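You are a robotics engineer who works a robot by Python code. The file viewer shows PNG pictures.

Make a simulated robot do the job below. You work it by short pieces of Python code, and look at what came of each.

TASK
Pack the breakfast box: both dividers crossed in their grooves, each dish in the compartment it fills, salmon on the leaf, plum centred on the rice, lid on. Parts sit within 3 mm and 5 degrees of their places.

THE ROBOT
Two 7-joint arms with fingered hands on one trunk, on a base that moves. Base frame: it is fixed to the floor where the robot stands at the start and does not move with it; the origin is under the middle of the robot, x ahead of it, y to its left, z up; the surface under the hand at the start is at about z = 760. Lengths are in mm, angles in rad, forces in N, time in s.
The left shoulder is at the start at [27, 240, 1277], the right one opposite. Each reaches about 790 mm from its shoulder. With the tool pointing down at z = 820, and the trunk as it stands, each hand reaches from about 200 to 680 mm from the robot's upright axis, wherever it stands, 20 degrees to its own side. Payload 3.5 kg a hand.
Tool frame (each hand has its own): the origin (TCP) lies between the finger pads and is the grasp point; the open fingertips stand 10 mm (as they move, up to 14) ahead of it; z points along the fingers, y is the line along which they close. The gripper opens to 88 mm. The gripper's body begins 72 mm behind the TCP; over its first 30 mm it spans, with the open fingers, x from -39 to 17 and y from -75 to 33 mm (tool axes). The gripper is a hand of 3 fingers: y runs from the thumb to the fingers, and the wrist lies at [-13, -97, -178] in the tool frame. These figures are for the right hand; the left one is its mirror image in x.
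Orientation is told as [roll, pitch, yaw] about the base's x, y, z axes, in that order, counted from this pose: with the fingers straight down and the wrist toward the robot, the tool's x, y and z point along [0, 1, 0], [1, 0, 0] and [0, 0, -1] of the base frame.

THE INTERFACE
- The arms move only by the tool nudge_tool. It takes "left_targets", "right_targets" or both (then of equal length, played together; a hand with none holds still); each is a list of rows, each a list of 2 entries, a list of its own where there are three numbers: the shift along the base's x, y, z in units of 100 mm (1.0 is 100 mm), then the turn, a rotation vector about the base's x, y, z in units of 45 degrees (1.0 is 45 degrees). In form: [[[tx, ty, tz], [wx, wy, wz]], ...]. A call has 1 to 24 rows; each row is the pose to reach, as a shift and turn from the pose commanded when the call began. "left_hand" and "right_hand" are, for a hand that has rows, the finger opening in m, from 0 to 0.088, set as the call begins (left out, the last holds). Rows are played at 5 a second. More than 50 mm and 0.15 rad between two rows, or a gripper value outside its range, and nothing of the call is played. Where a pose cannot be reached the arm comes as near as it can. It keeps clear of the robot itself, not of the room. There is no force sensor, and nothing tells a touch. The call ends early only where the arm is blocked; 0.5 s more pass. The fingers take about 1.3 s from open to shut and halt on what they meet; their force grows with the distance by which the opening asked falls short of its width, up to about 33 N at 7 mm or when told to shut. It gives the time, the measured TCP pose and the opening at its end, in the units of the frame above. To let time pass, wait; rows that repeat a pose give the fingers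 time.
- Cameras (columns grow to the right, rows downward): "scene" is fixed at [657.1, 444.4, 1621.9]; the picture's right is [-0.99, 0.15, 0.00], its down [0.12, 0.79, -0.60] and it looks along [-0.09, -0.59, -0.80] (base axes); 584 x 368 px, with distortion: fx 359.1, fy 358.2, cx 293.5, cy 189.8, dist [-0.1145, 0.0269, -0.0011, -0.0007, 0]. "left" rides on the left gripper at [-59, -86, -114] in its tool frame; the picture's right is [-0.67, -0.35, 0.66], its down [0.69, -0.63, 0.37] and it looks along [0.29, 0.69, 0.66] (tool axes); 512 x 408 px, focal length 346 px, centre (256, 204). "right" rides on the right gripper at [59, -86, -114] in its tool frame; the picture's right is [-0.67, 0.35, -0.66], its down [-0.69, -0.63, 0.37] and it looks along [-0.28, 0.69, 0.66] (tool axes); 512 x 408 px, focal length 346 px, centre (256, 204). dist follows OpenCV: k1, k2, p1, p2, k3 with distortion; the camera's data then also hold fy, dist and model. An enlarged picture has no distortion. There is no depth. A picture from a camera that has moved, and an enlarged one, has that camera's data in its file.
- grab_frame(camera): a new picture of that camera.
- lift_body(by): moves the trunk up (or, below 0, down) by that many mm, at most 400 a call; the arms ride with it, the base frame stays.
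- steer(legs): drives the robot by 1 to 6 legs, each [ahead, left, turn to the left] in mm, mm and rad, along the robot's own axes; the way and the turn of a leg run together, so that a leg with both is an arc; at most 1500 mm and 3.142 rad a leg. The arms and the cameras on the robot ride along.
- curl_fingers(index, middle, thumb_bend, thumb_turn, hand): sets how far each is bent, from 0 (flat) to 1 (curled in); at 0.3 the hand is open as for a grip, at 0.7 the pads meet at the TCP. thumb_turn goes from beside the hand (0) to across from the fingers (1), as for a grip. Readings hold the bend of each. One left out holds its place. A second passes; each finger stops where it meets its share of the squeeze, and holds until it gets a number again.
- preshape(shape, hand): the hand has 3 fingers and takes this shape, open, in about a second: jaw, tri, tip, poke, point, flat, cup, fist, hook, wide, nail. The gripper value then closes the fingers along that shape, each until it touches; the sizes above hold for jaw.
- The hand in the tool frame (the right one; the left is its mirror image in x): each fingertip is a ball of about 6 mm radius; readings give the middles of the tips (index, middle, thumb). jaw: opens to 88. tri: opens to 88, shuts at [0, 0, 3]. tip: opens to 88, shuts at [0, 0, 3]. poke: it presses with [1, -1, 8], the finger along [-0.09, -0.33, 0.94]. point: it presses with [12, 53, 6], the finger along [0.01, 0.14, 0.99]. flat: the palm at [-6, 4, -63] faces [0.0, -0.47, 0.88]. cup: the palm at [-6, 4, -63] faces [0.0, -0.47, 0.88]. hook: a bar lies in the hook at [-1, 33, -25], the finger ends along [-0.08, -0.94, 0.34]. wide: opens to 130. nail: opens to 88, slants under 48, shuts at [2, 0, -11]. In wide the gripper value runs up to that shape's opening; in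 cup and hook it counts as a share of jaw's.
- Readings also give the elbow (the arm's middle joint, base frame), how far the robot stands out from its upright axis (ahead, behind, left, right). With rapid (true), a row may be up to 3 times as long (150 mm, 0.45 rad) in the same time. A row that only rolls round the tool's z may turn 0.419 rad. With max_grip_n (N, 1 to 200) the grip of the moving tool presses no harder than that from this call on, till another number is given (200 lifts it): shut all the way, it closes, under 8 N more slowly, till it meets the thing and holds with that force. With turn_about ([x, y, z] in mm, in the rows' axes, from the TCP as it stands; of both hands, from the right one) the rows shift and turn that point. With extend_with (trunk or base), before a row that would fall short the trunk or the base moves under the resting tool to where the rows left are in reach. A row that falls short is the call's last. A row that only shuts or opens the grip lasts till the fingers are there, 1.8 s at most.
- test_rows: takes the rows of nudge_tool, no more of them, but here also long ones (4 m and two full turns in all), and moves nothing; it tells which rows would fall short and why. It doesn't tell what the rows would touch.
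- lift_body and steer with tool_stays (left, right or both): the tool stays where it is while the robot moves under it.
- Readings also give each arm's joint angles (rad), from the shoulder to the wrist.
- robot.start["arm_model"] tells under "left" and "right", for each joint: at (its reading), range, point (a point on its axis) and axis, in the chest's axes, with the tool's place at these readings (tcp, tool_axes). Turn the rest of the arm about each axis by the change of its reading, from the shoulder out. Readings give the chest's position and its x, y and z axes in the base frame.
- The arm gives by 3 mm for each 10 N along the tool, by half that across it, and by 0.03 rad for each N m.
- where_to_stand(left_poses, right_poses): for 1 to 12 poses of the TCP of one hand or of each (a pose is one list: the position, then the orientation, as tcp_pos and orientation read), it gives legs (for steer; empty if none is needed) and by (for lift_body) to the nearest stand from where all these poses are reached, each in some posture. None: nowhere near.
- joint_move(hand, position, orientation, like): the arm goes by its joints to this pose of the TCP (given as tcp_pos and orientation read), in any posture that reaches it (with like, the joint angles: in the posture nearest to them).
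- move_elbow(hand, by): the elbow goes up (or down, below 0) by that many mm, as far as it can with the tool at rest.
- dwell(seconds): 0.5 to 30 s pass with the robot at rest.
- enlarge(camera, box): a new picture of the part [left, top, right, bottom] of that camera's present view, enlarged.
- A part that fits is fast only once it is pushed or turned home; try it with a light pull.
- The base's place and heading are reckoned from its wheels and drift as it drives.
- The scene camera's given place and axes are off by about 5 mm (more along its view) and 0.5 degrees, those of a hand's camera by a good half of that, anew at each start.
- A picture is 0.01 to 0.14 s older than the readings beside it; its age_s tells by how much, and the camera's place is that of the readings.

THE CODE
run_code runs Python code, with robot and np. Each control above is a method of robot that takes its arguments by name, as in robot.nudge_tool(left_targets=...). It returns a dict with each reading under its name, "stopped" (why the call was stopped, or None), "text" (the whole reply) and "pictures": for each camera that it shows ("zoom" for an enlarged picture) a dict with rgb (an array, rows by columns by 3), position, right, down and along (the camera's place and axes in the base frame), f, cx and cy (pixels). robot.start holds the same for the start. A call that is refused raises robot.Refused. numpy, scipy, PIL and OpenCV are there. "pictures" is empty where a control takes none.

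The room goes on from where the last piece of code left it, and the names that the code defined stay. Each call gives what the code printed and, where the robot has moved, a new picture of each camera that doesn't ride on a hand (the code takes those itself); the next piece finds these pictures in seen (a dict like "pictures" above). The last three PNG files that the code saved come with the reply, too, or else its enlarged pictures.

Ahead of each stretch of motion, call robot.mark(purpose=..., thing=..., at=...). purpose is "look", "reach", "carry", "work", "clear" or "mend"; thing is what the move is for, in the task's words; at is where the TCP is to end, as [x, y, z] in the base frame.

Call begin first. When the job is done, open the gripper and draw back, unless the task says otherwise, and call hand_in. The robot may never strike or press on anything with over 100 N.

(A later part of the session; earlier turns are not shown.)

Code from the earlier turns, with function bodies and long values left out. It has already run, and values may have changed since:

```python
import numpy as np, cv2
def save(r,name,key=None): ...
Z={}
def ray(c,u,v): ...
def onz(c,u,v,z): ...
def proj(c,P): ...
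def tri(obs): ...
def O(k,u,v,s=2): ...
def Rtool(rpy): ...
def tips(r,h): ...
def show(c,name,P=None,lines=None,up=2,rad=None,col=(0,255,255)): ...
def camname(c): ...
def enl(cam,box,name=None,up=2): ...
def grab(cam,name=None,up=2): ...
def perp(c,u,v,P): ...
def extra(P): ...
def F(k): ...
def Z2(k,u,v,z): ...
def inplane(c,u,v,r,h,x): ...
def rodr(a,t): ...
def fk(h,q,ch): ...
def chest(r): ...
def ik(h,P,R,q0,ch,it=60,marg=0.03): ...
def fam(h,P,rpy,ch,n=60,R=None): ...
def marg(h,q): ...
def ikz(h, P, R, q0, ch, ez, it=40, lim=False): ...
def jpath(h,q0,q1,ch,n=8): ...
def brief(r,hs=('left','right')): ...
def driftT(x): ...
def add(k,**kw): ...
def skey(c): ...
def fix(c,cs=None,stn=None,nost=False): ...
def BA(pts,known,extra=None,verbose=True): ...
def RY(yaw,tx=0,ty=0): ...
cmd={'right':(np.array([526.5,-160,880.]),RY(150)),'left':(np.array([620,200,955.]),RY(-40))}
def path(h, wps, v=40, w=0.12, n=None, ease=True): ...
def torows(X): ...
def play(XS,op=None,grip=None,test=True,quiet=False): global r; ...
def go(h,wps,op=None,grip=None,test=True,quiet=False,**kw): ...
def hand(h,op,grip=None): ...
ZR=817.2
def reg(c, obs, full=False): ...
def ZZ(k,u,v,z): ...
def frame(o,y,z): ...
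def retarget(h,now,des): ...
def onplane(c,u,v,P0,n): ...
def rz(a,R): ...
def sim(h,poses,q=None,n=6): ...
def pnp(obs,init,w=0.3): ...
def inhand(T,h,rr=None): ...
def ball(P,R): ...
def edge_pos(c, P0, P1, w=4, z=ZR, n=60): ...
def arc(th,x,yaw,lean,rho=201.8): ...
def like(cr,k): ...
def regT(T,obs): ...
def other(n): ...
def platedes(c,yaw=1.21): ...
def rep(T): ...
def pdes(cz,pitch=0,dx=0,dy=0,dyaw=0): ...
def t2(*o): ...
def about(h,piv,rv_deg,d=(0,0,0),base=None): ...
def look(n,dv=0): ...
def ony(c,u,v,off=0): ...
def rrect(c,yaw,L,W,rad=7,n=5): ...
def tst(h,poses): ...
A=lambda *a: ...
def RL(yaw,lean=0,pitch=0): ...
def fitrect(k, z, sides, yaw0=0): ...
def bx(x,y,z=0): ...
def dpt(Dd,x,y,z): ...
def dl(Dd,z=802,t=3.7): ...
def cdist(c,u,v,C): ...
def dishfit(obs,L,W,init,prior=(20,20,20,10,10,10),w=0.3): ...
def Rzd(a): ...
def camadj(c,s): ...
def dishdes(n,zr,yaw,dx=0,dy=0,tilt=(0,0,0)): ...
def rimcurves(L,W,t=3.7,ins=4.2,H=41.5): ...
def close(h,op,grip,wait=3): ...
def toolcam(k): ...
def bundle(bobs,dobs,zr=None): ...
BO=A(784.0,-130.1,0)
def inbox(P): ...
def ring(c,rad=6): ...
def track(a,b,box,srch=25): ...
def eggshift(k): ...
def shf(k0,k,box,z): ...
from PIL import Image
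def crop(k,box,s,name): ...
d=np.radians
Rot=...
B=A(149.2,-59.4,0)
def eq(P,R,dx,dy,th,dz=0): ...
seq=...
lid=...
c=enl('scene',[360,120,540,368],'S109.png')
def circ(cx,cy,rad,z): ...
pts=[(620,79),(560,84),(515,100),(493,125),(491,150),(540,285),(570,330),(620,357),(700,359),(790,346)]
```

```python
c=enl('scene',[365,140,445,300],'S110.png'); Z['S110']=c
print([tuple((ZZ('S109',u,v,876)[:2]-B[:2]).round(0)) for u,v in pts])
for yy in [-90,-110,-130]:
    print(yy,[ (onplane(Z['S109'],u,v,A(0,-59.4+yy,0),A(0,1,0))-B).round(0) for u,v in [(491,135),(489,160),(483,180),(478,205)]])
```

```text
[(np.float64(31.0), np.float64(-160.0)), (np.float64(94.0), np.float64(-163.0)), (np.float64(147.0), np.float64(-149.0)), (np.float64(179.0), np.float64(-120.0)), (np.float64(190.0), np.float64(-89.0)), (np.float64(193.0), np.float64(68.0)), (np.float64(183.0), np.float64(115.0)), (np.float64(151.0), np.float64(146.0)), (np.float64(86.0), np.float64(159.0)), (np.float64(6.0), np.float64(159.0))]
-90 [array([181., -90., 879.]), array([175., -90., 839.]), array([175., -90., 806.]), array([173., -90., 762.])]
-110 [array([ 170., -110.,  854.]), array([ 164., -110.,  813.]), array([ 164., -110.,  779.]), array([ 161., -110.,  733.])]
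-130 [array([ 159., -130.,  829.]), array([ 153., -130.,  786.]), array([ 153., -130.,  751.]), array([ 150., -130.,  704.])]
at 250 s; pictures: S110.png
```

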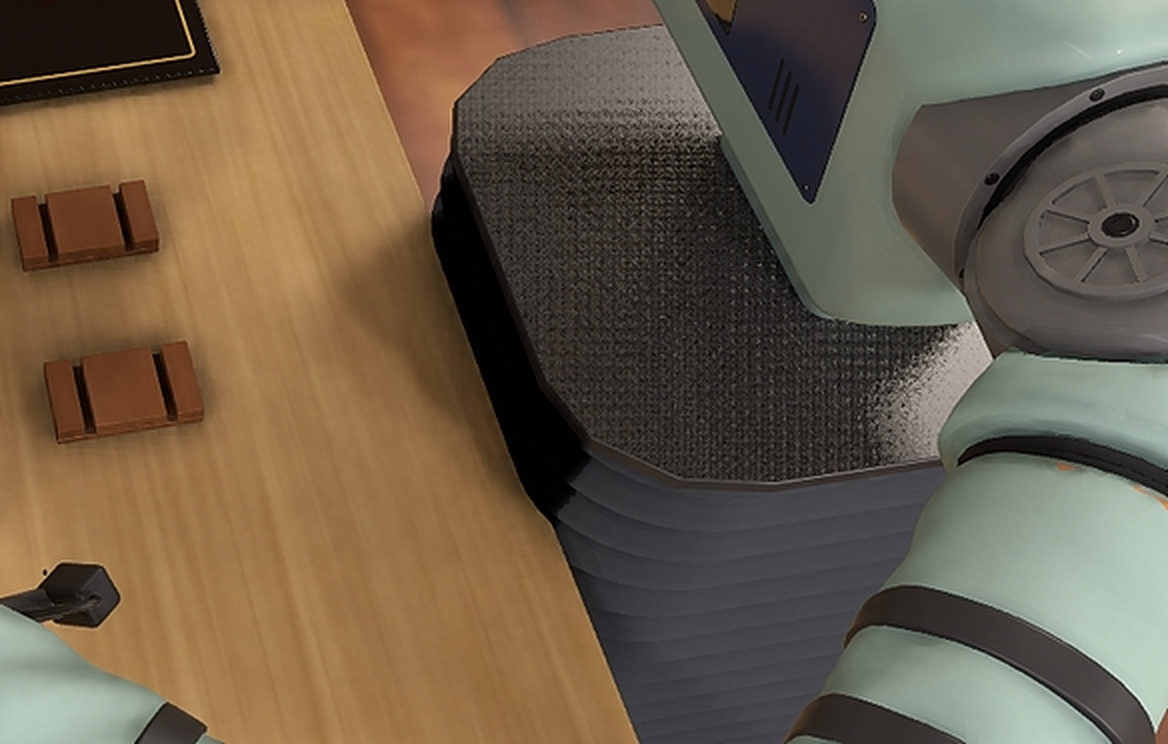

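```python
print('dining table',[ZZ('S108f',u,v,740).round(0) for u,v in [(1070,75),(1168,185),(1045,95)]])
print('chair',[ (z,ZZ('S108f',858,10,z).round(0)) for z in (450,850)], ZZ('S108f',850,48,0).round(0), ZZ('S108f',1085,205,0).round(0), ZZ('S108f',1130,400,0).round(0))
def RS(yaw,ln): # lean the wrist toward the robot about the closing axis
    R=RY(yaw); return Rot.from_rotvec(np.radians(-ln)*R[:,1]).as_matrix()@R
print(RS(81,10)@np.array([-13,-97,-178]), RY(81)@np.array([-13,-97,-178]))
for ln in [0,8]:
  s2=[(A(842,-481,840),RS(81,ln)),(A(842,-481,776),RS(81,ln)),(A(842,-481,850),RS(81,ln)),(A(727,-181,860),RS(91,ln)),(A(727,-181,787),RS(91,ln))]
  for dx,dy,th in [(-28,-250,22),(-32,-270,26)]:
    print('---',ln,dx,dy,th)
    sim('right',[eq(P,R,dx,dy,th) for P,R in s2])
```

```text
dining table [array([-771., -968.,  740.]), array([-734., -535.,  740.]), array([-646., -886.,  740.])]
chair [(450, array([ -683., -1922.,   450.])), (850, array([ -224., -1115.,   850.]))] [-1004. -2465.     0.] [-1467. -1280.     0.] [-1080.  -444.     0.]
[-33.05809227 -92.97322976 177.55320635] [ -2.33419468 -97.83941708 178.        ]
--- 0 -28 -250 22
right [ 753. -489.  840.] q [ 1.18  1.08 -1.15  0.69  2.66 -1.36 -1.03] e 0.001 elbow [ 445. -503. 1085.] minz 1085 marg 0.2
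right [ 753. -489.  776.] q [ 1.15  0.85 -1.12  0.31  2.69 -1.43 -1.22] e 0.001 elbow [ 470. -455. 1045.] minz 1045 marg 0.17
right [ 753. -489.  850.] q [ 1.19  1.1  -1.15  0.71  2.66 -1.37 -1.01] e 0.001 elbow [ 443. -506. 1091.] minz 1053 marg 0.2
right [ 759. -167.  860.] q [ 1.45  0.81 -1.39  1.21  2.22 -0.92 -0.47] e 0.0 elbow [ 506. -420. 1107.] minz 1097 marg 0.64
right [ 759. -167.  787.] q [ 1.32  0.7  -1.38  1.06  2.19 -0.85 -0.62] e 0.0 elbow [ 504. -401. 1061.] minz 1061 marg 0.67
--- 0 -32 -270 26
right [ 734. -513.  840.] q [ 1.12  1.18 -1.15  0.8   2.66 -1.28 -1.01] e 0.0 elbow [ 421. -527. 1091.] minz 1091 marg 0.2
right [ 734. -513.  776.] q [ 1.06  1.01 -1.12  0.56  2.68 -1.29 -1.17] e 0.0 elbow [ 438. -499. 1051.] minz 1051 marg 0.18
right [ 734. -513.  850.] q [ 1.13  1.2  -1.15  0.83  2.66 -1.29 -0.99] e 0.001 elbow [ 419. -529. 1097.] minz 1059 marg 0.2
right [ 762. -193.  860.] q [ 1.43  0.87 -1.4   1.24  2.2  -0.89 -0.44] e 0.0 elbow [ 498. -436. 1110.] minz 1103 marg 0.66
right [ 762. -193.  787.] q [ 1.31  0.76 -1.38  1.1   2.18 -0.82 -0.59] e 0.0 elbow [ 498. -418. 1064.] minz 1064 marg 0.69
--- 8 -28 -250 22
right [ 753. -489.  840.] q [ 1.11  1.19 -1.14  0.95  2.53 -1.1  -1.08] e 0.0 elbow [ 418. -530. 1093.] minz 1093 marg 0.34
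right [ 753. -489.  776.] q [ 1.04  1.05 -1.11  0.77  2.54 -1.07 -1.24] e 0.0 elbow [ 430. -508. 1054.] minz 1054 marg 0.32
right [ 753. -489.  850.] q [ 1.12  1.21 -1.14  0.97  2.53 -1.11 -1.06] e 0.001 elbow [ 416. -532. 1098.] minz 1062 marg 0.34
right [ 759. -167.  860.] q [ 1.47  0.86 -1.45  1.36  1.98 -0.76 -0.38] e 0.0 elbow [ 501. -431. 1116.] minz 1105 marg 0.88
right [ 759. -167.  787.] q [ 1.34  0.75 -1.44  1.22  1.94 -0.67 -0.51] e 0.0 elbow [ 501. -416. 1070.] minz 1070 marg 0.92
--- 8 -32 -270 26
right [ 734. -513.  840.] q [ 1.06  1.28 -1.13  1.03  2.53 -1.03 -1.07] e 0.0 elbow [ 396. -547. 1100.] minz 1100 marg 0.33
right [ 734. -513.  776.] q [ 0.98  1.14 -1.11  0.87  2.55 -1.   -1.22] e 0.0 elbow [ 408. -529. 1060.] minz 1060 marg 0.32
right [ 734. -513.  850.] q [ 1.07  1.3  -1.14  1.05  2.53 -1.04 -1.05] e 0.001 elbow [ 394. -549. 1106.] minz 1068 marg 0.33
right [ 762. -193.  860.] q [ 1.45  0.91 -1.45  1.38  1.95 -0.74 -0.33] e 0.0 elbow [ 494. -446. 1119.] minz 1112 marg 0.91
right [ 762. -193.  787.] q [ 1.33  0.81 -1.45  1.25  1.91 -0.65 -0.46] e 0.0 elbow [ 494. -431. 1074.] minz 1074 marg 0.95
at 250 s; pictures: none, as the robot has not moved
```

```python
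robot.mark(purpose='reach',thing='salmon',at=[842,-481,777])
r=robot.steer(legs=[[-80,-246,0.40]])
brief(r)
for h in ['left','right']:
    cmd[h]=(np.array(r[h+'_tcp_pos']),Rtool(r[h+'_orientation']))
print(cmd)
Z['R111']=grab('right','R111.png'); Z['L111']=grab('left','L111.png'); Z['S111']=enl('scene',[170,110,280,280],'S111.png')
```

```text
t 252.7 stopped None []
left [572.8, 79.9, 925.9] [ -0.1   0.  -37.2] open 87.9 q [1.168, 1.068, -0.888, 1.58, 1.974, -1.216, -0.061] elbow [220.0, 208.9, 1087.7] tips [[-4.8, 48.3, 2.4], [8.6, 49.9, 4.4], [0.0, -50.4, 1.2]]
right [798.1, -324.3, 880.9] [ 0.2 -0.2 83. ] open 49.2 q [1.339, 1.082, -1.285, 1.166, 2.396, -1.058, -0.632] elbow [568.1, -593.4, 1117.8] tips [[4.9, 31.2, 2.2], [-9.0, 30.5, 2.4], [-0.4, -31.3, 2.9]]
chest [141.3, -307.0, 1134.6] [0.9102, 0.3825, -0.1587] [121.5, -312.4, 0.392]
{'right': (array([ 798.1, -324.3,  880.9]), array([[-0.99246402,  0.12248697, -0.00347992],
       [ 0.12247109,  0.99246206,  0.00445979],
       [ 0.00399996,  0.00399999, -0.999984  ]])), 'left': (array([572.8,  79.9, 925.9]), array([[ 0.6051852 ,  0.7960838 , -0.00121037],
       [ 0.79608221, -0.60518641, -0.00159217],
       [-0.002     , -0.        , -0.999998  ]]))}
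at 253 s; pictures: scene, R111.png, L111.png, S111.png
```

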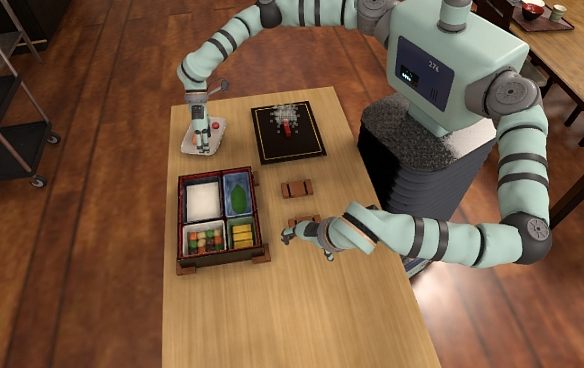

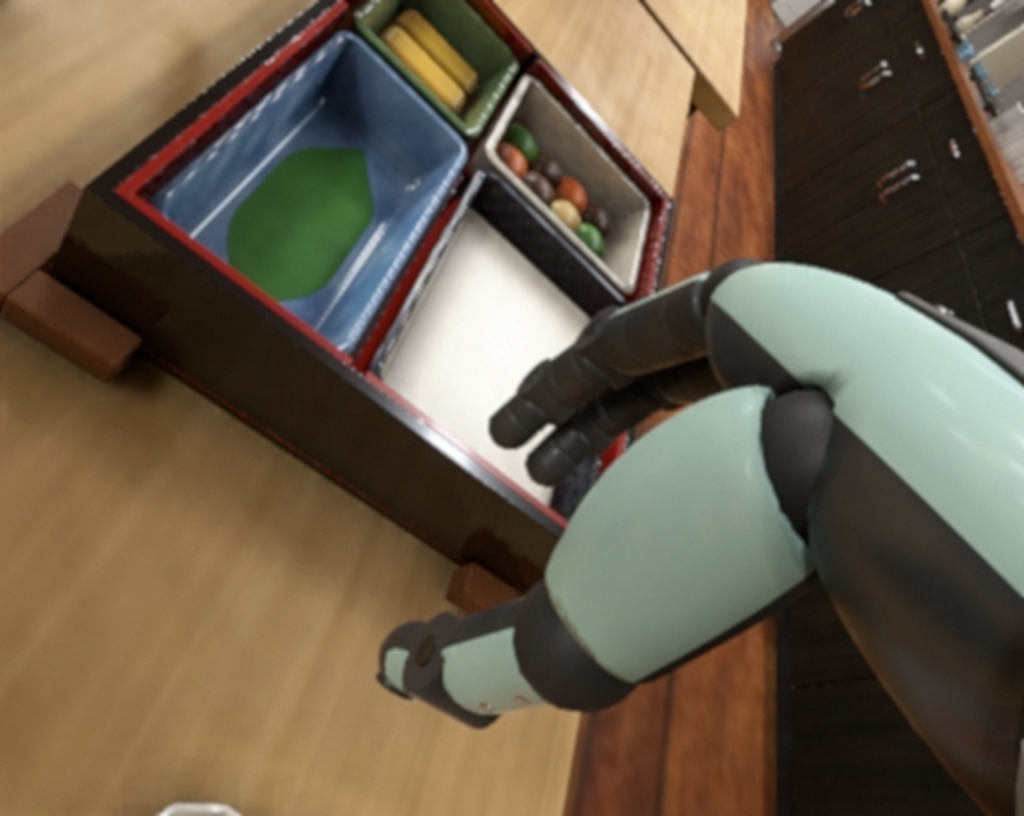

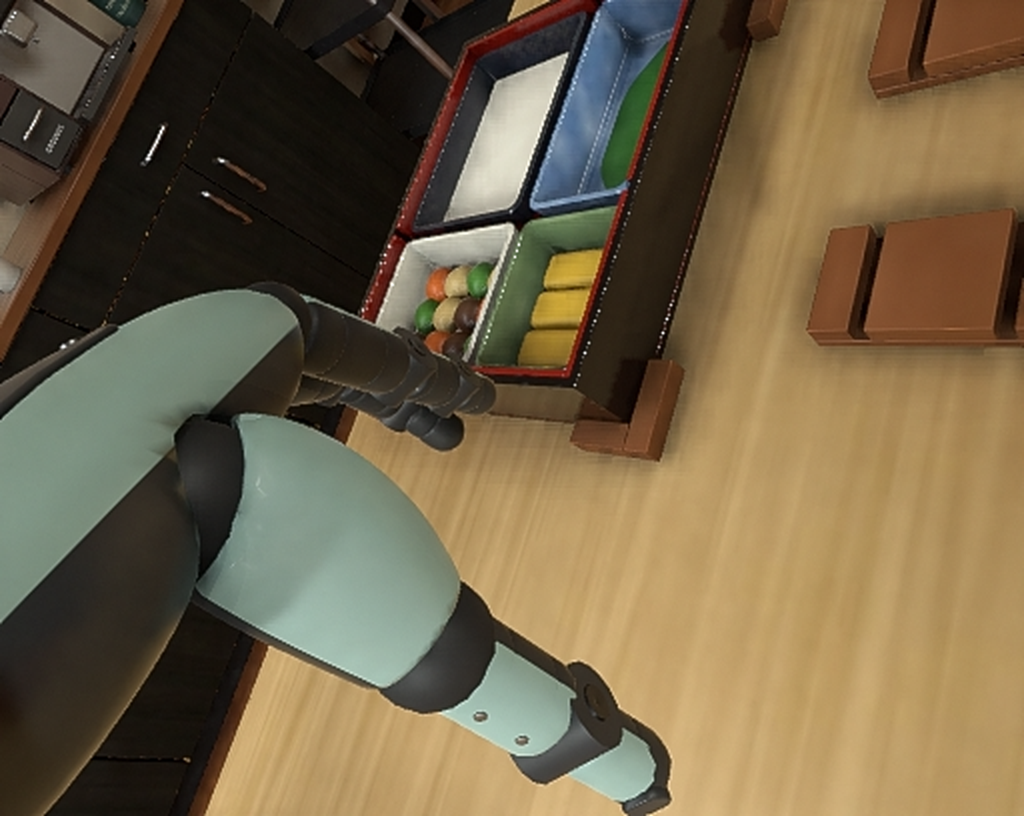

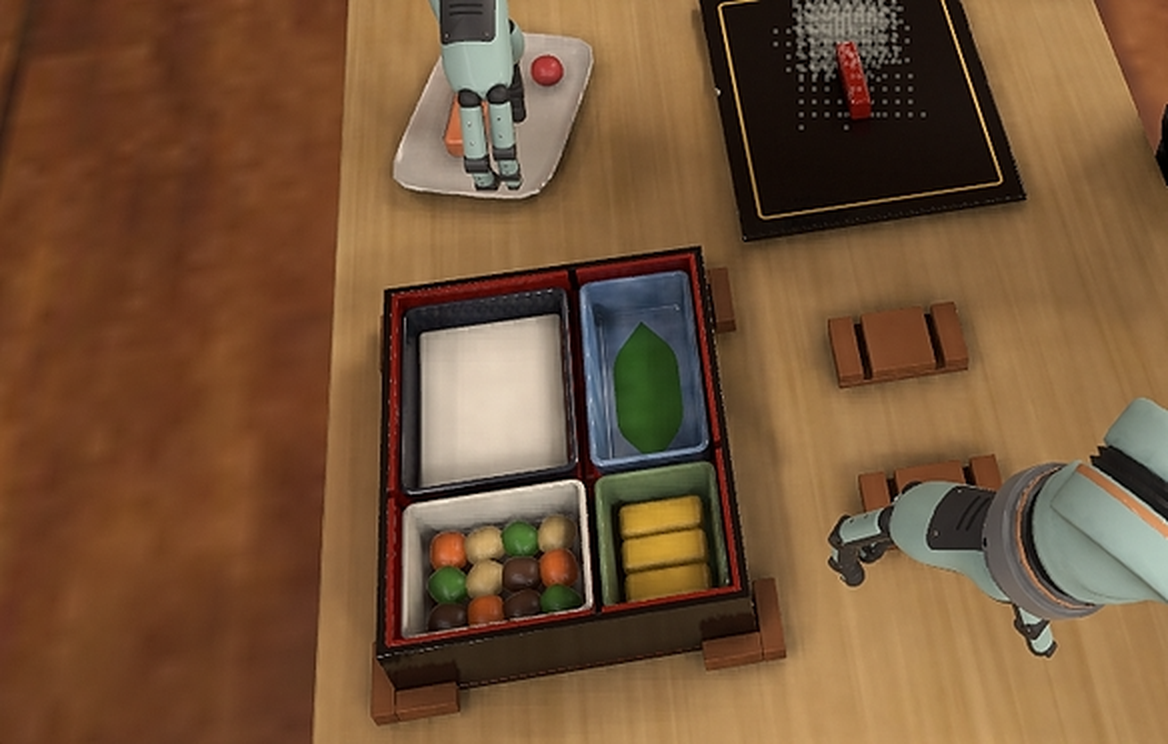

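```python
def ride(P,R,b0,b1):
    Q=Rzd(np.degrees(b1[2]-b0[2])); return (A(b1[0],b1[1],0)+Q@(P-A(b0[0],b0[1],0)),Q@R)
b0=(149.2,-59.4,-0.001); b1=tuple(r['robot x, y, heading'])
cmd['right']=ride(A(770,-330,880),RY(60),b0,b1); cmd['left']=ride(A(720,130,925),RY(-60),b0,b1)
print(cmd['right'][0],cmd['left'][0])
def boxl():
    return [np.array([bx(sx*L/2,sy*W/2,ZR) for sx,sy in [(1,1),(1,-1),(-1,-1),(-1,1),(1,1)]]) for L,W in [(213.6,273.2),(203.2,263.2),(196.7,256.7)]]
Z['R111a']=enl('right',[30,0,250,215],'R111a.png'); Z['R111b']=enl('right',[200,0,360,170],'R111b.png'); Z['L111a']=enl('left',[170,0,360,240],'L111a.png')
show(Z['R111a'],'o1.png',lines=boxl()); show(Z['R111b'],'o2.png',lines=boxl()); show(Z['L111a'],'o3.png',lines=boxl())
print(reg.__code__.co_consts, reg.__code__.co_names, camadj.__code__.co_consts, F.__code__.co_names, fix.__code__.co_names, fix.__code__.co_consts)
```

```text
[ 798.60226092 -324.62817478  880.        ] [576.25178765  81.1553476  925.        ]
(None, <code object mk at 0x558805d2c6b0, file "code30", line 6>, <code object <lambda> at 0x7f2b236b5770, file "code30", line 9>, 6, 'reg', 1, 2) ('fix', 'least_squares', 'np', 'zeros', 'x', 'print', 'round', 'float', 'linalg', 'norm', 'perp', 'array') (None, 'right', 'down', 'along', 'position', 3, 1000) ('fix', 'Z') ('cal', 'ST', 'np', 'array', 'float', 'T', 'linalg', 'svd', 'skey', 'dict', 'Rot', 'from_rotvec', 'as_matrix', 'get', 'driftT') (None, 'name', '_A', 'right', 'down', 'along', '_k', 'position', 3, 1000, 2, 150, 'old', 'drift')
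at 253 s; pictures: o1.png, o2.png, o3.png
```

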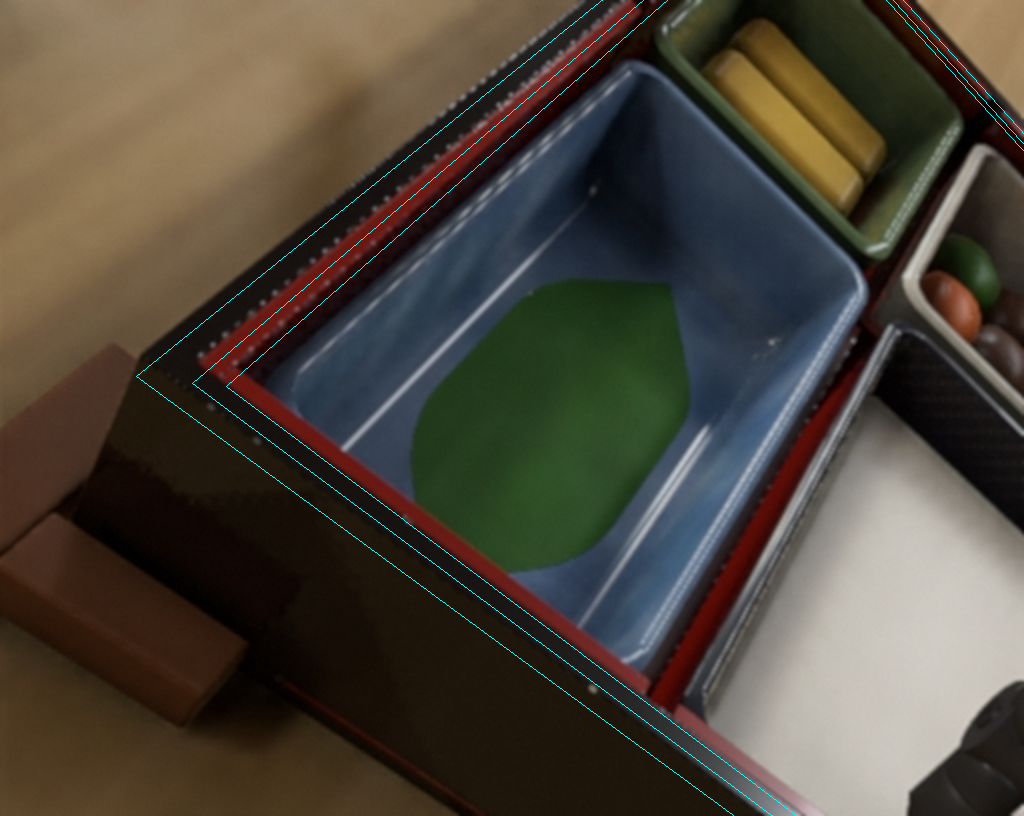

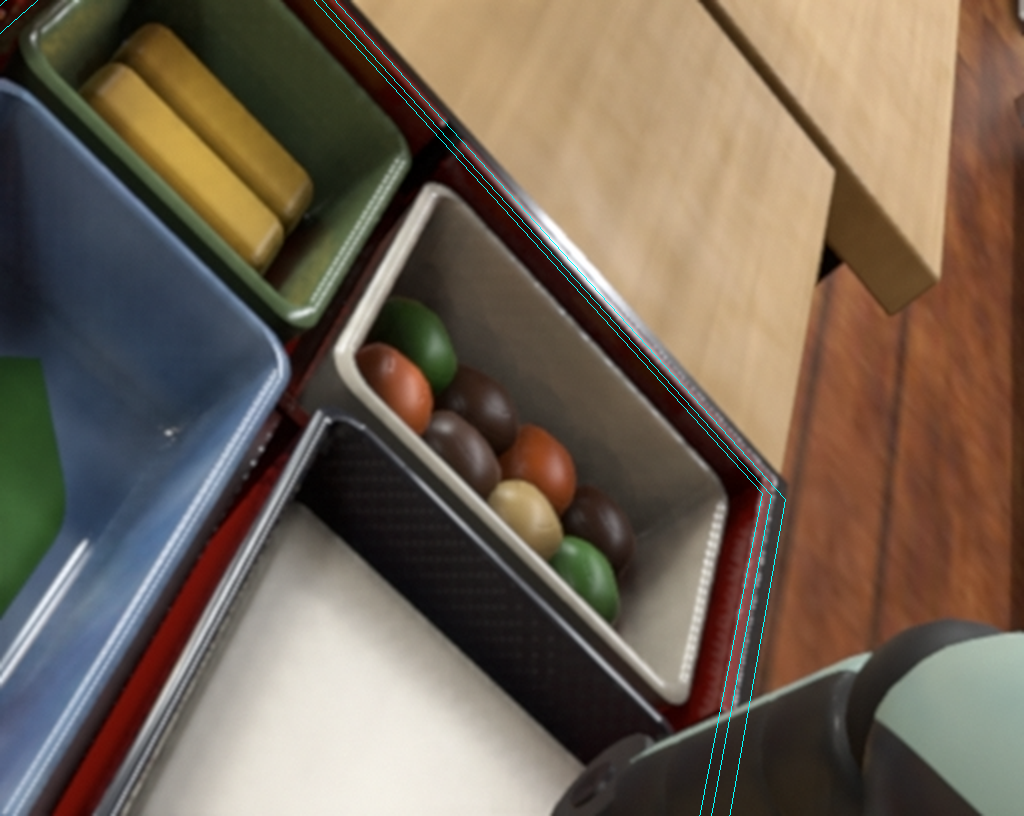

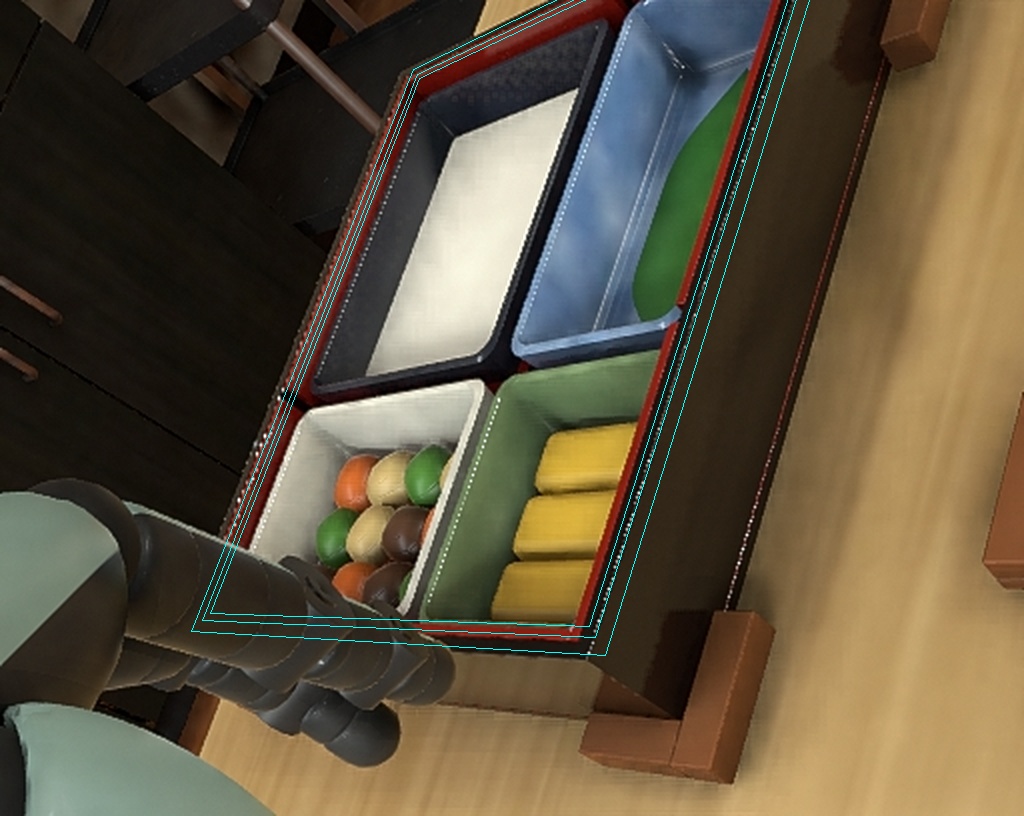

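```python
Z['R112a']=enl('right',[35,70,115,134],'a.png'); Z['R112b']=enl('right',[150,150,230,214],'b.png'); Z['R112c']=enl('right',[245,10,355,130],'c.png')
Z['L112a']=enl('left',[235,150,315,214],'d.png'); Z['L112b']=enl('left',[185,0,335,130],'e.png'); Z['L112c']=enl('left',[290,0,370,110],'f.png')
def mosaic(ks,name):
    ims=[Image.fromarray(Z[k]['rgb']) for k in ks]
    W=sum(i.width for i in ims); M=Image.new('RGB',(W,ims[0].height)); x=0
    for i in ims: M.paste(i,(x,0)); x+=i.width
    M.save(name)
for k,n in [('R112a','a.png'),('R112b','b.png'),('R112c','c.png')]:
    im=Image.fromarray(Z[k]['rgb']); im.resize((im.width*2,im.height*2),Image.LANCZOS).save(n)
```

```text
at 253 s; pictures: a.png, b.png, c.png
```

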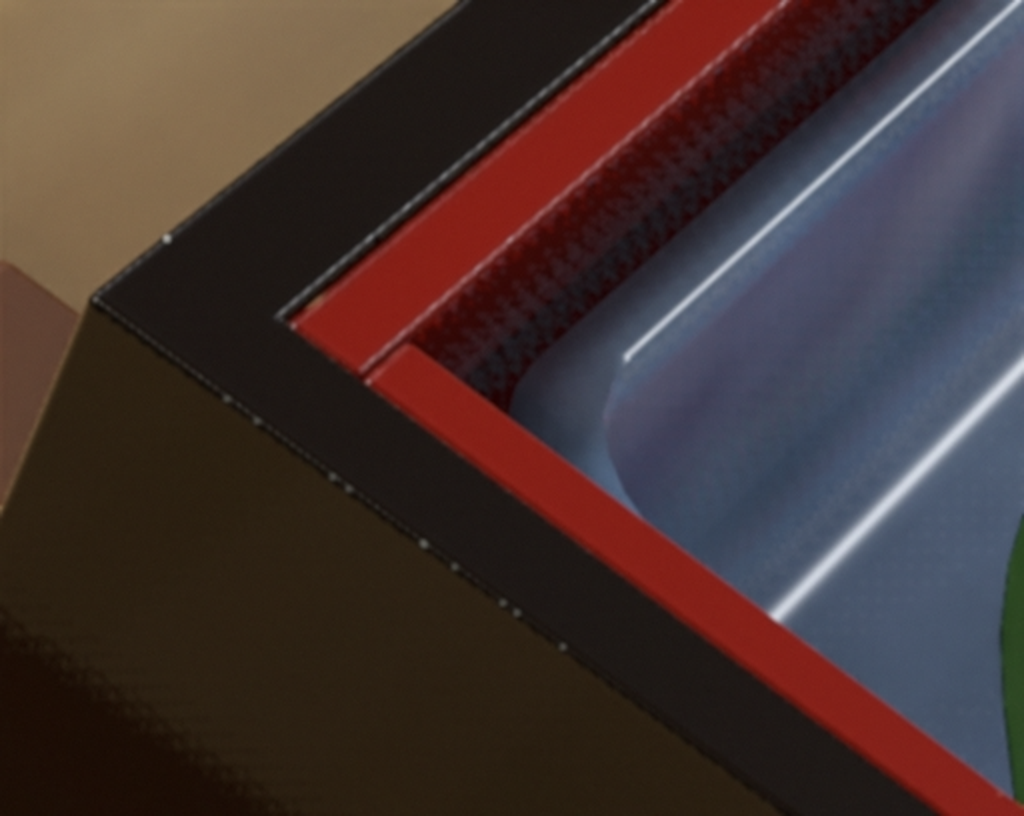

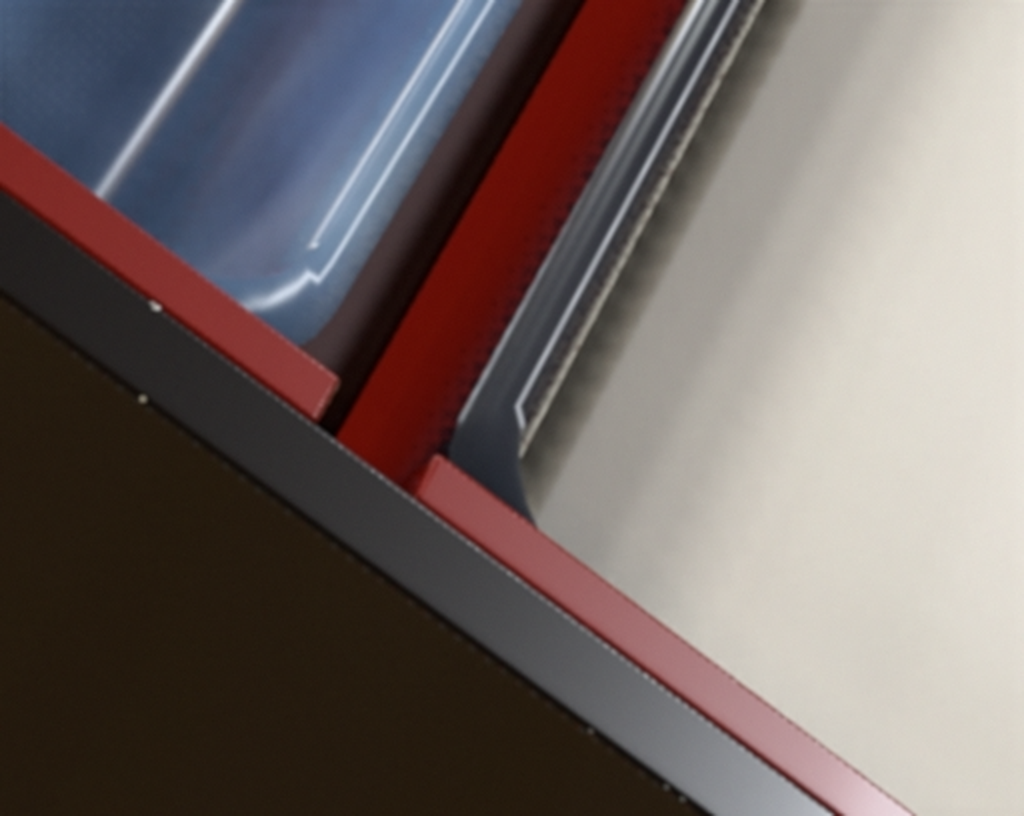

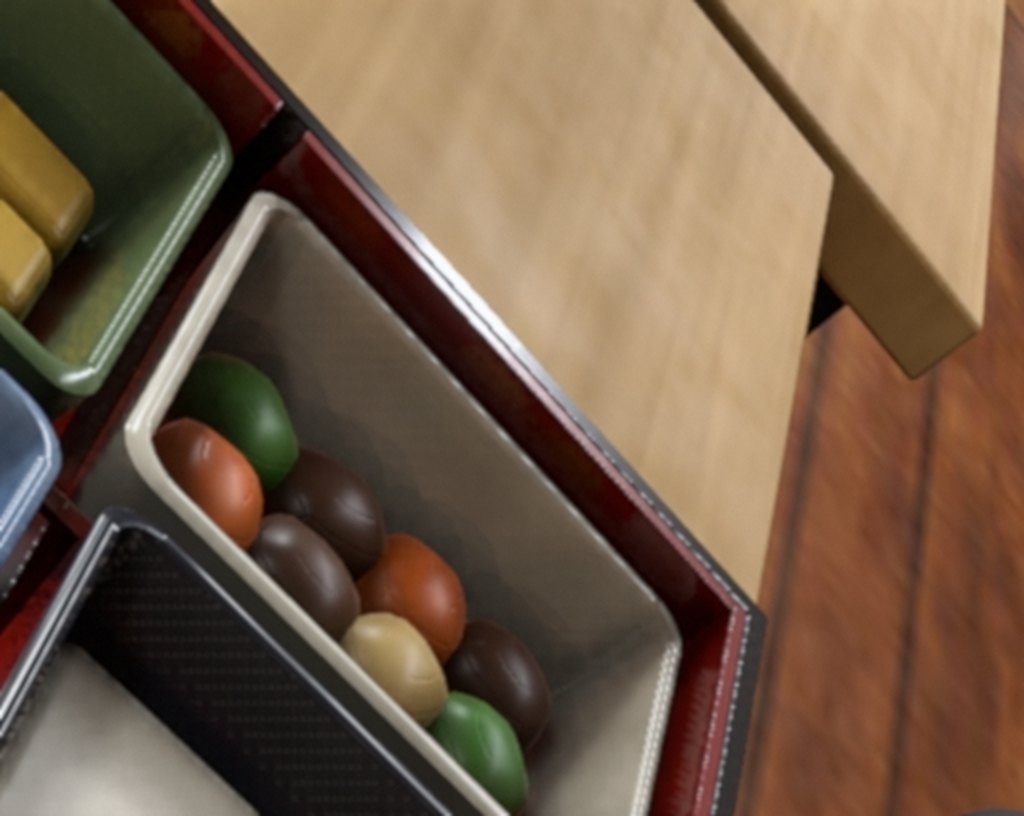

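```python
for k,n in [('L112a','d.png'),('L112b','e.png'),('L112c','f.png')]:
    im=Image.fromarray(Z[k]['rgb']); im.resize((im.width*2,im.height*2),Image.LANCZOS).save(n)
```

```text
at 253 s; pictures: d.png, e.png, f.png
```

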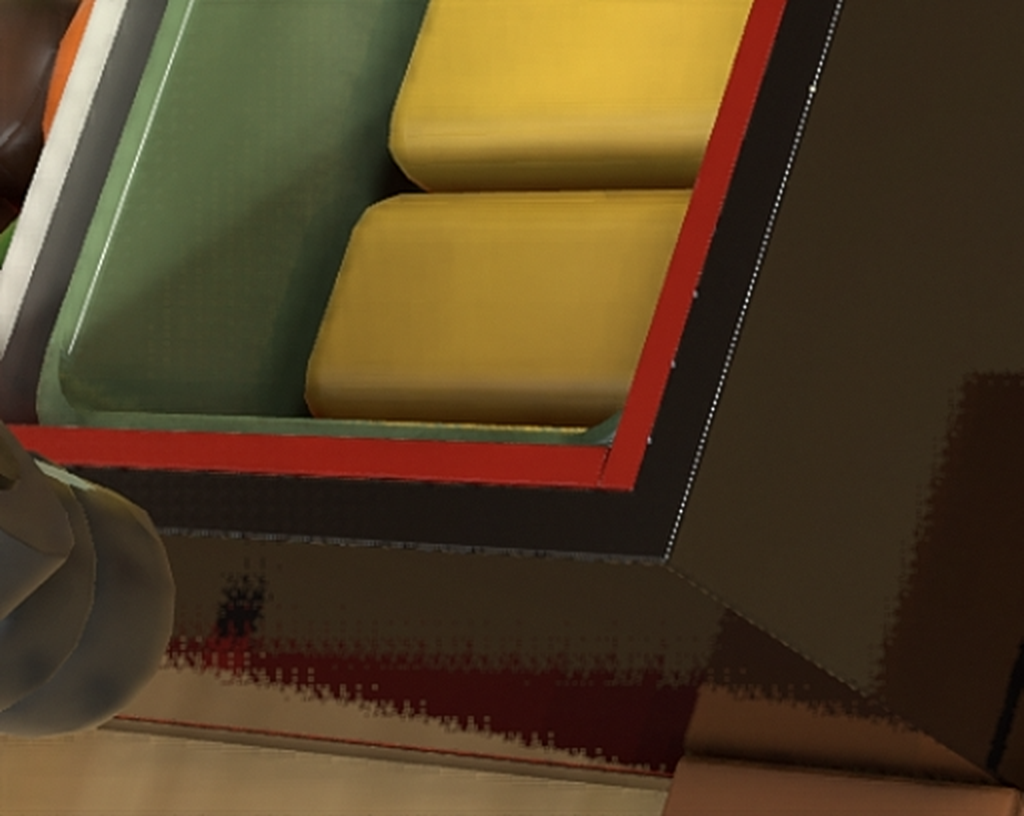

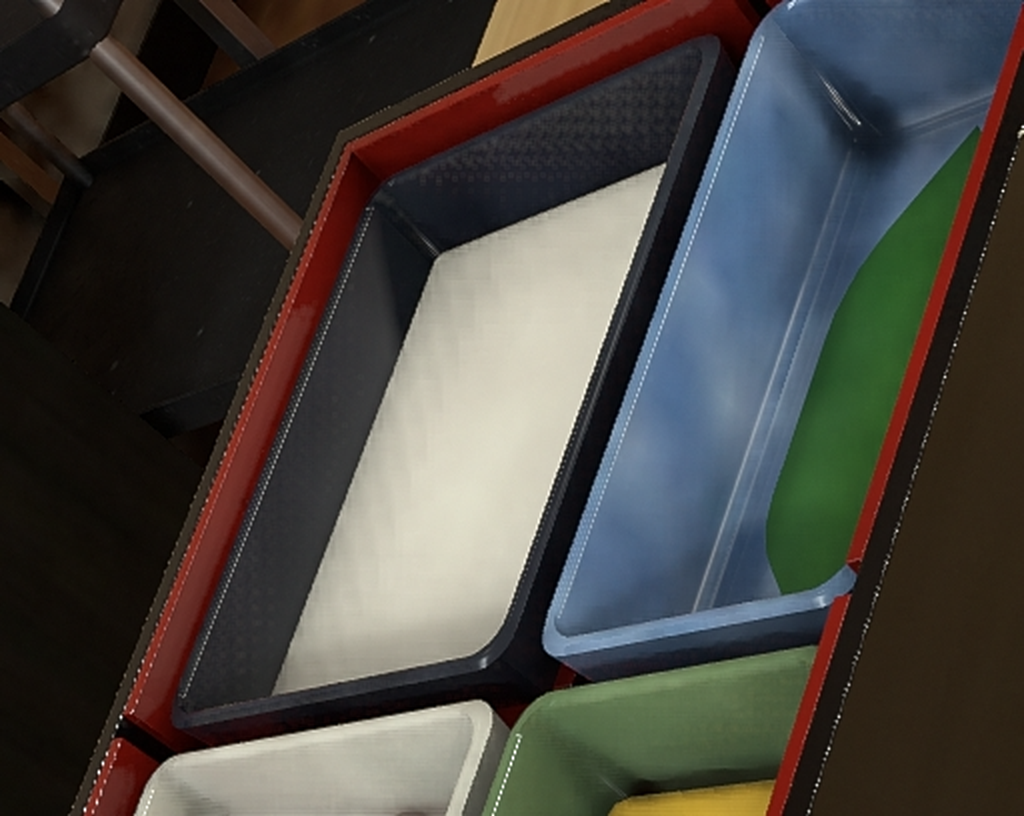

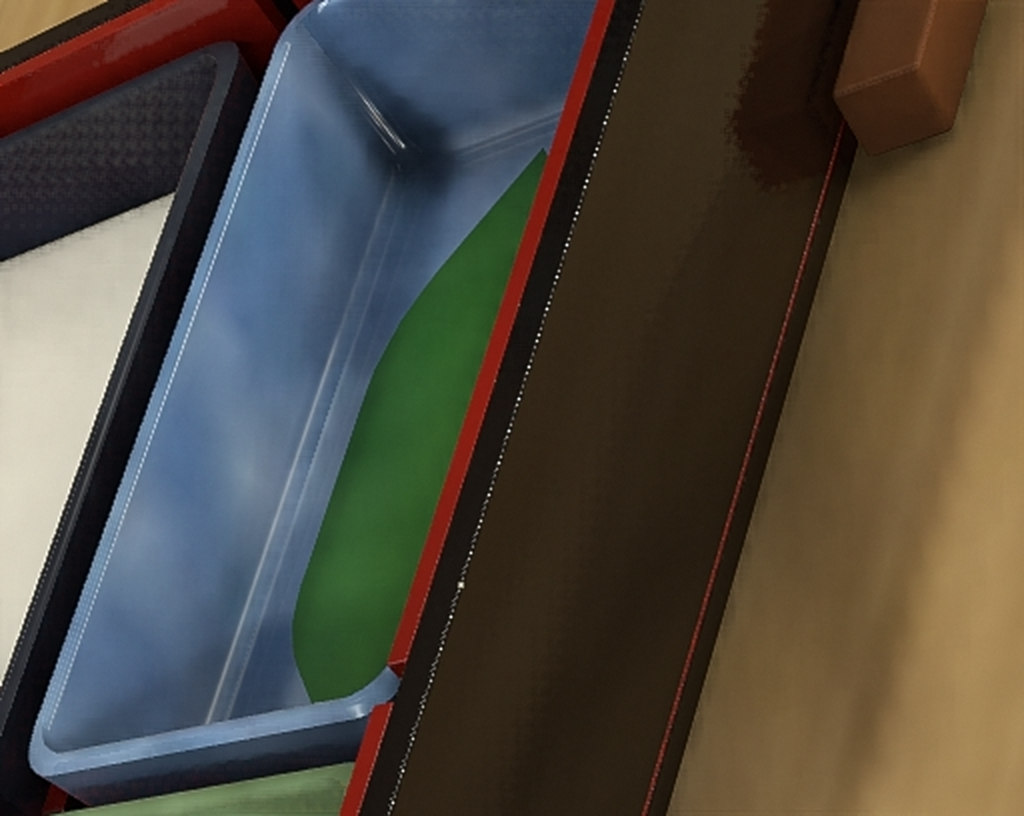

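```python
from scipy.optimize import least_squares
obs=[('R112a',94,299,(-106.8,-136.6,ZR)),('R112a',289,323,(-101.6,-131.6,ZR)),('R112a',409,343,(-98.35,-128.35,ZR)),('R112b',389,418,(-18.1,-128.35,ZR)),
('R112c',294,118.5,(-18.1,128.35,ZR)),('R112c',767,614,(106.8,136.6,ZR)),('R112c',731,613,(98.35,128.35,ZR)),('R111a',672,283,(-58.1,12.3,777)),
('L112a',668,559,(-106.8,136.6,ZR)),('L112a',633,490,(-101.6,131.6,ZR)),('L112a',610,447,(-98.35,128.35,ZR)),('L112b',340,131,(106.8,-136.6,ZR)),('L112b',352,154,(98.35,-128.35,ZR)),('L112b',842,579.5,(-98.35,28.3,ZR))]
def rayof(k,u,v):
    a=ZZ(k,u,v,800.); b=ZZ(k,u,v,700.); dd=(b-a)/np.linalg.norm(b-a); return a,dd
C0=A(BO[0],BO[1],0)
def TT(p,P): return Rzd(p[2])@(P-C0)+C0+A(p[0],p[1],p[3] if len(p)>3 else 0)
def fitT(obs,n=3):
    rs=[(rayof(k,u,v),bx(*q)) for k,u,v,q in obs]
    def res(p):
        o=[]
        for (a,dd),P in rs:
            e=TT(p,P)-a; o.append(e-dd*(e@dd))
        return np.concatenate(o)
    s=least_squares(res,np.zeros(n)); return s.x.round(2),np.linalg.norm(res(s.x).reshape(-1,3),axis=1).round(1)
for nm,o in [('all',obs),('R',obs[:8]),('L',obs[8:])]:
    print(nm,fitT(o),fitT(o,4))
```

```text
all (array([-0.81,  1.05,  0.06]), array([0.7, 0.7, 0.6, 1. , 1.3, 1.9, 1.5, 0.5, 1.7, 1.8, 2. , 2.5, 1.6,
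       1.6])) (array([-1.04,  0.79,  0.12,  1.29]), array([0.1, 0.1, 0.3, 1. , 0.8, 1.8, 2.2, 1.3, 1.1, 1.1, 1.3, 1.3, 0.8,
       0.9]))
R (array([-1.54,  1.73,  0.19]), array([0.2, 0.3, 0.4, 0.4, 0.5, 0.6, 1.1, 1. ])) (array([-1.51,  2.32,  0.15, -0.62]), array([0.3, 0.2, 0.2, 0.2, 0.8, 0.7, 0.8, 0.9]))
L (array([ 1.63, -0.4 , -0.06]), array([0.5, 0.3, 0.3, 1.5, 0.7, 0.5])) (array([-0.35,  0.86,  0.02,  1.95]), array([0.1, 0.1, 0.2, 0.6, 0.6, 0.2]))
at 253 s; pictures: none, as the robot has not moved
```

```python
DR=A(-1.5,2.0,0)
Rs=RS(81,5)
Ph=A(842.5,-481,830)+DR
sim('right',[(Ph,Rs),(Ph-A(0,0,55),Rs)])
robot.mark(purpose='reach',thing='salmon',at=[841,-479,777])
r=go('right',[(A(832,-450,868),Rs),(Ph,Rs,25)],op=118,grip=16)
Z['R113']=grab('right','R113.png'); Z['S113']=enl('scene',[176,110,236,160],'S113.png')
```

```text
right [ 841. -479.  830.] q [ 1.11  1.15 -1.14  0.87  2.57 -1.17 -1.08] e 0.0 elbow [ 553. -635. 1085.] minz 1085 marg 0.29
right [ 841. -479.  775.] q [ 1.06  1.02 -1.12  0.68  2.58 -1.16 -1.21] e 0.0 elbow [ 555. -610. 1051.] minz 1051 marg 0.28
t 254.5 stopped None ["right joints allow a turn about the tool's z of: [0.698, -0.349]"]
right [839.2, -477.3, 829.7] [-4.5 -0.2 81.5] open 119.1 q [1.082, 1.145, -1.068, 0.869, 2.529, -1.203, -1.051] elbow [551.1, -638.5, 1082.8] tips [[5.1, 64.3, -7.6], [-9.4, 64.6, -7.3], [0.0, -65.0, -7.0]]
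chest [141.2, -306.6, 1134.8] [0.9103, 0.3823, -0.1586] [121.5, -312.2, 0.392]
right cmd [ 841. -479.  830.] err [-1.8  1.7 -0.3] [0.25 0.5  0.53]
at 255 s; pictures: scene, R113.png, S113.png
```

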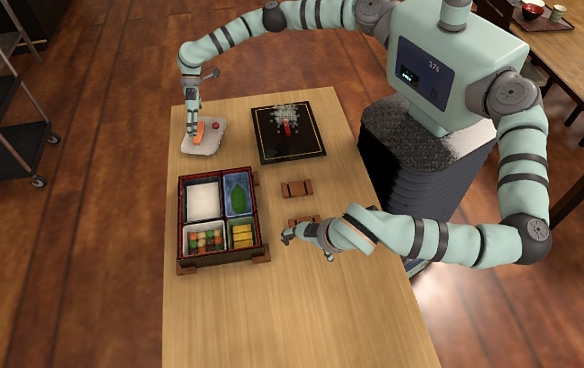

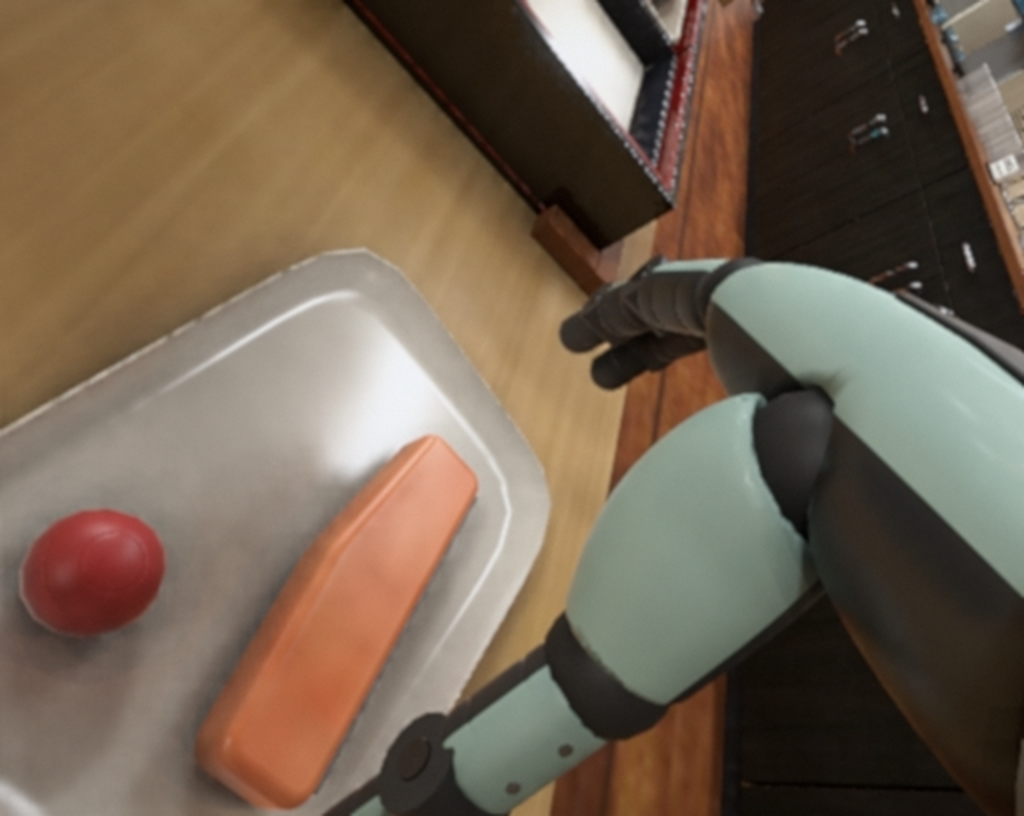

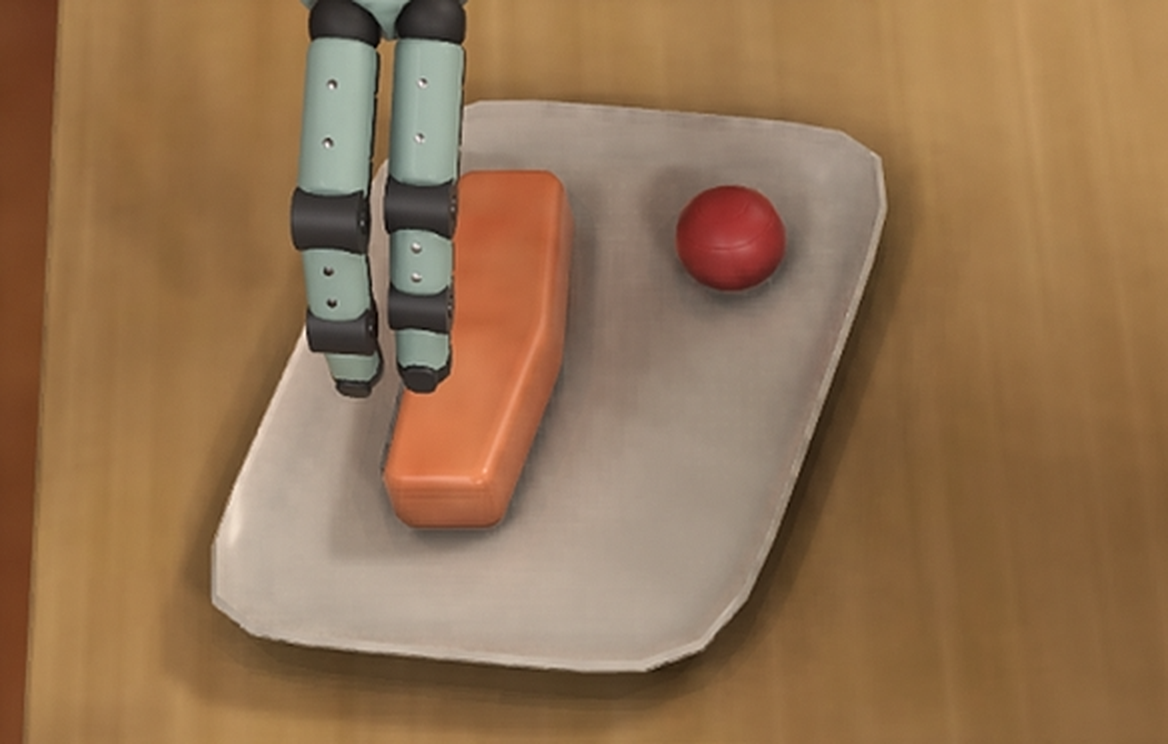

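```python
Z['R113a']=enl('right',[80,205,260,408],'R113a.png'); Z['R113p']=enl('right',[0,240,100,335],'R113p.png'); Z['S113a']=enl('scene',[188,117,224,150],'S113a.png')
```

```text
at 255 s; pictures: R113a.png, R113p.png, S113a.png
```

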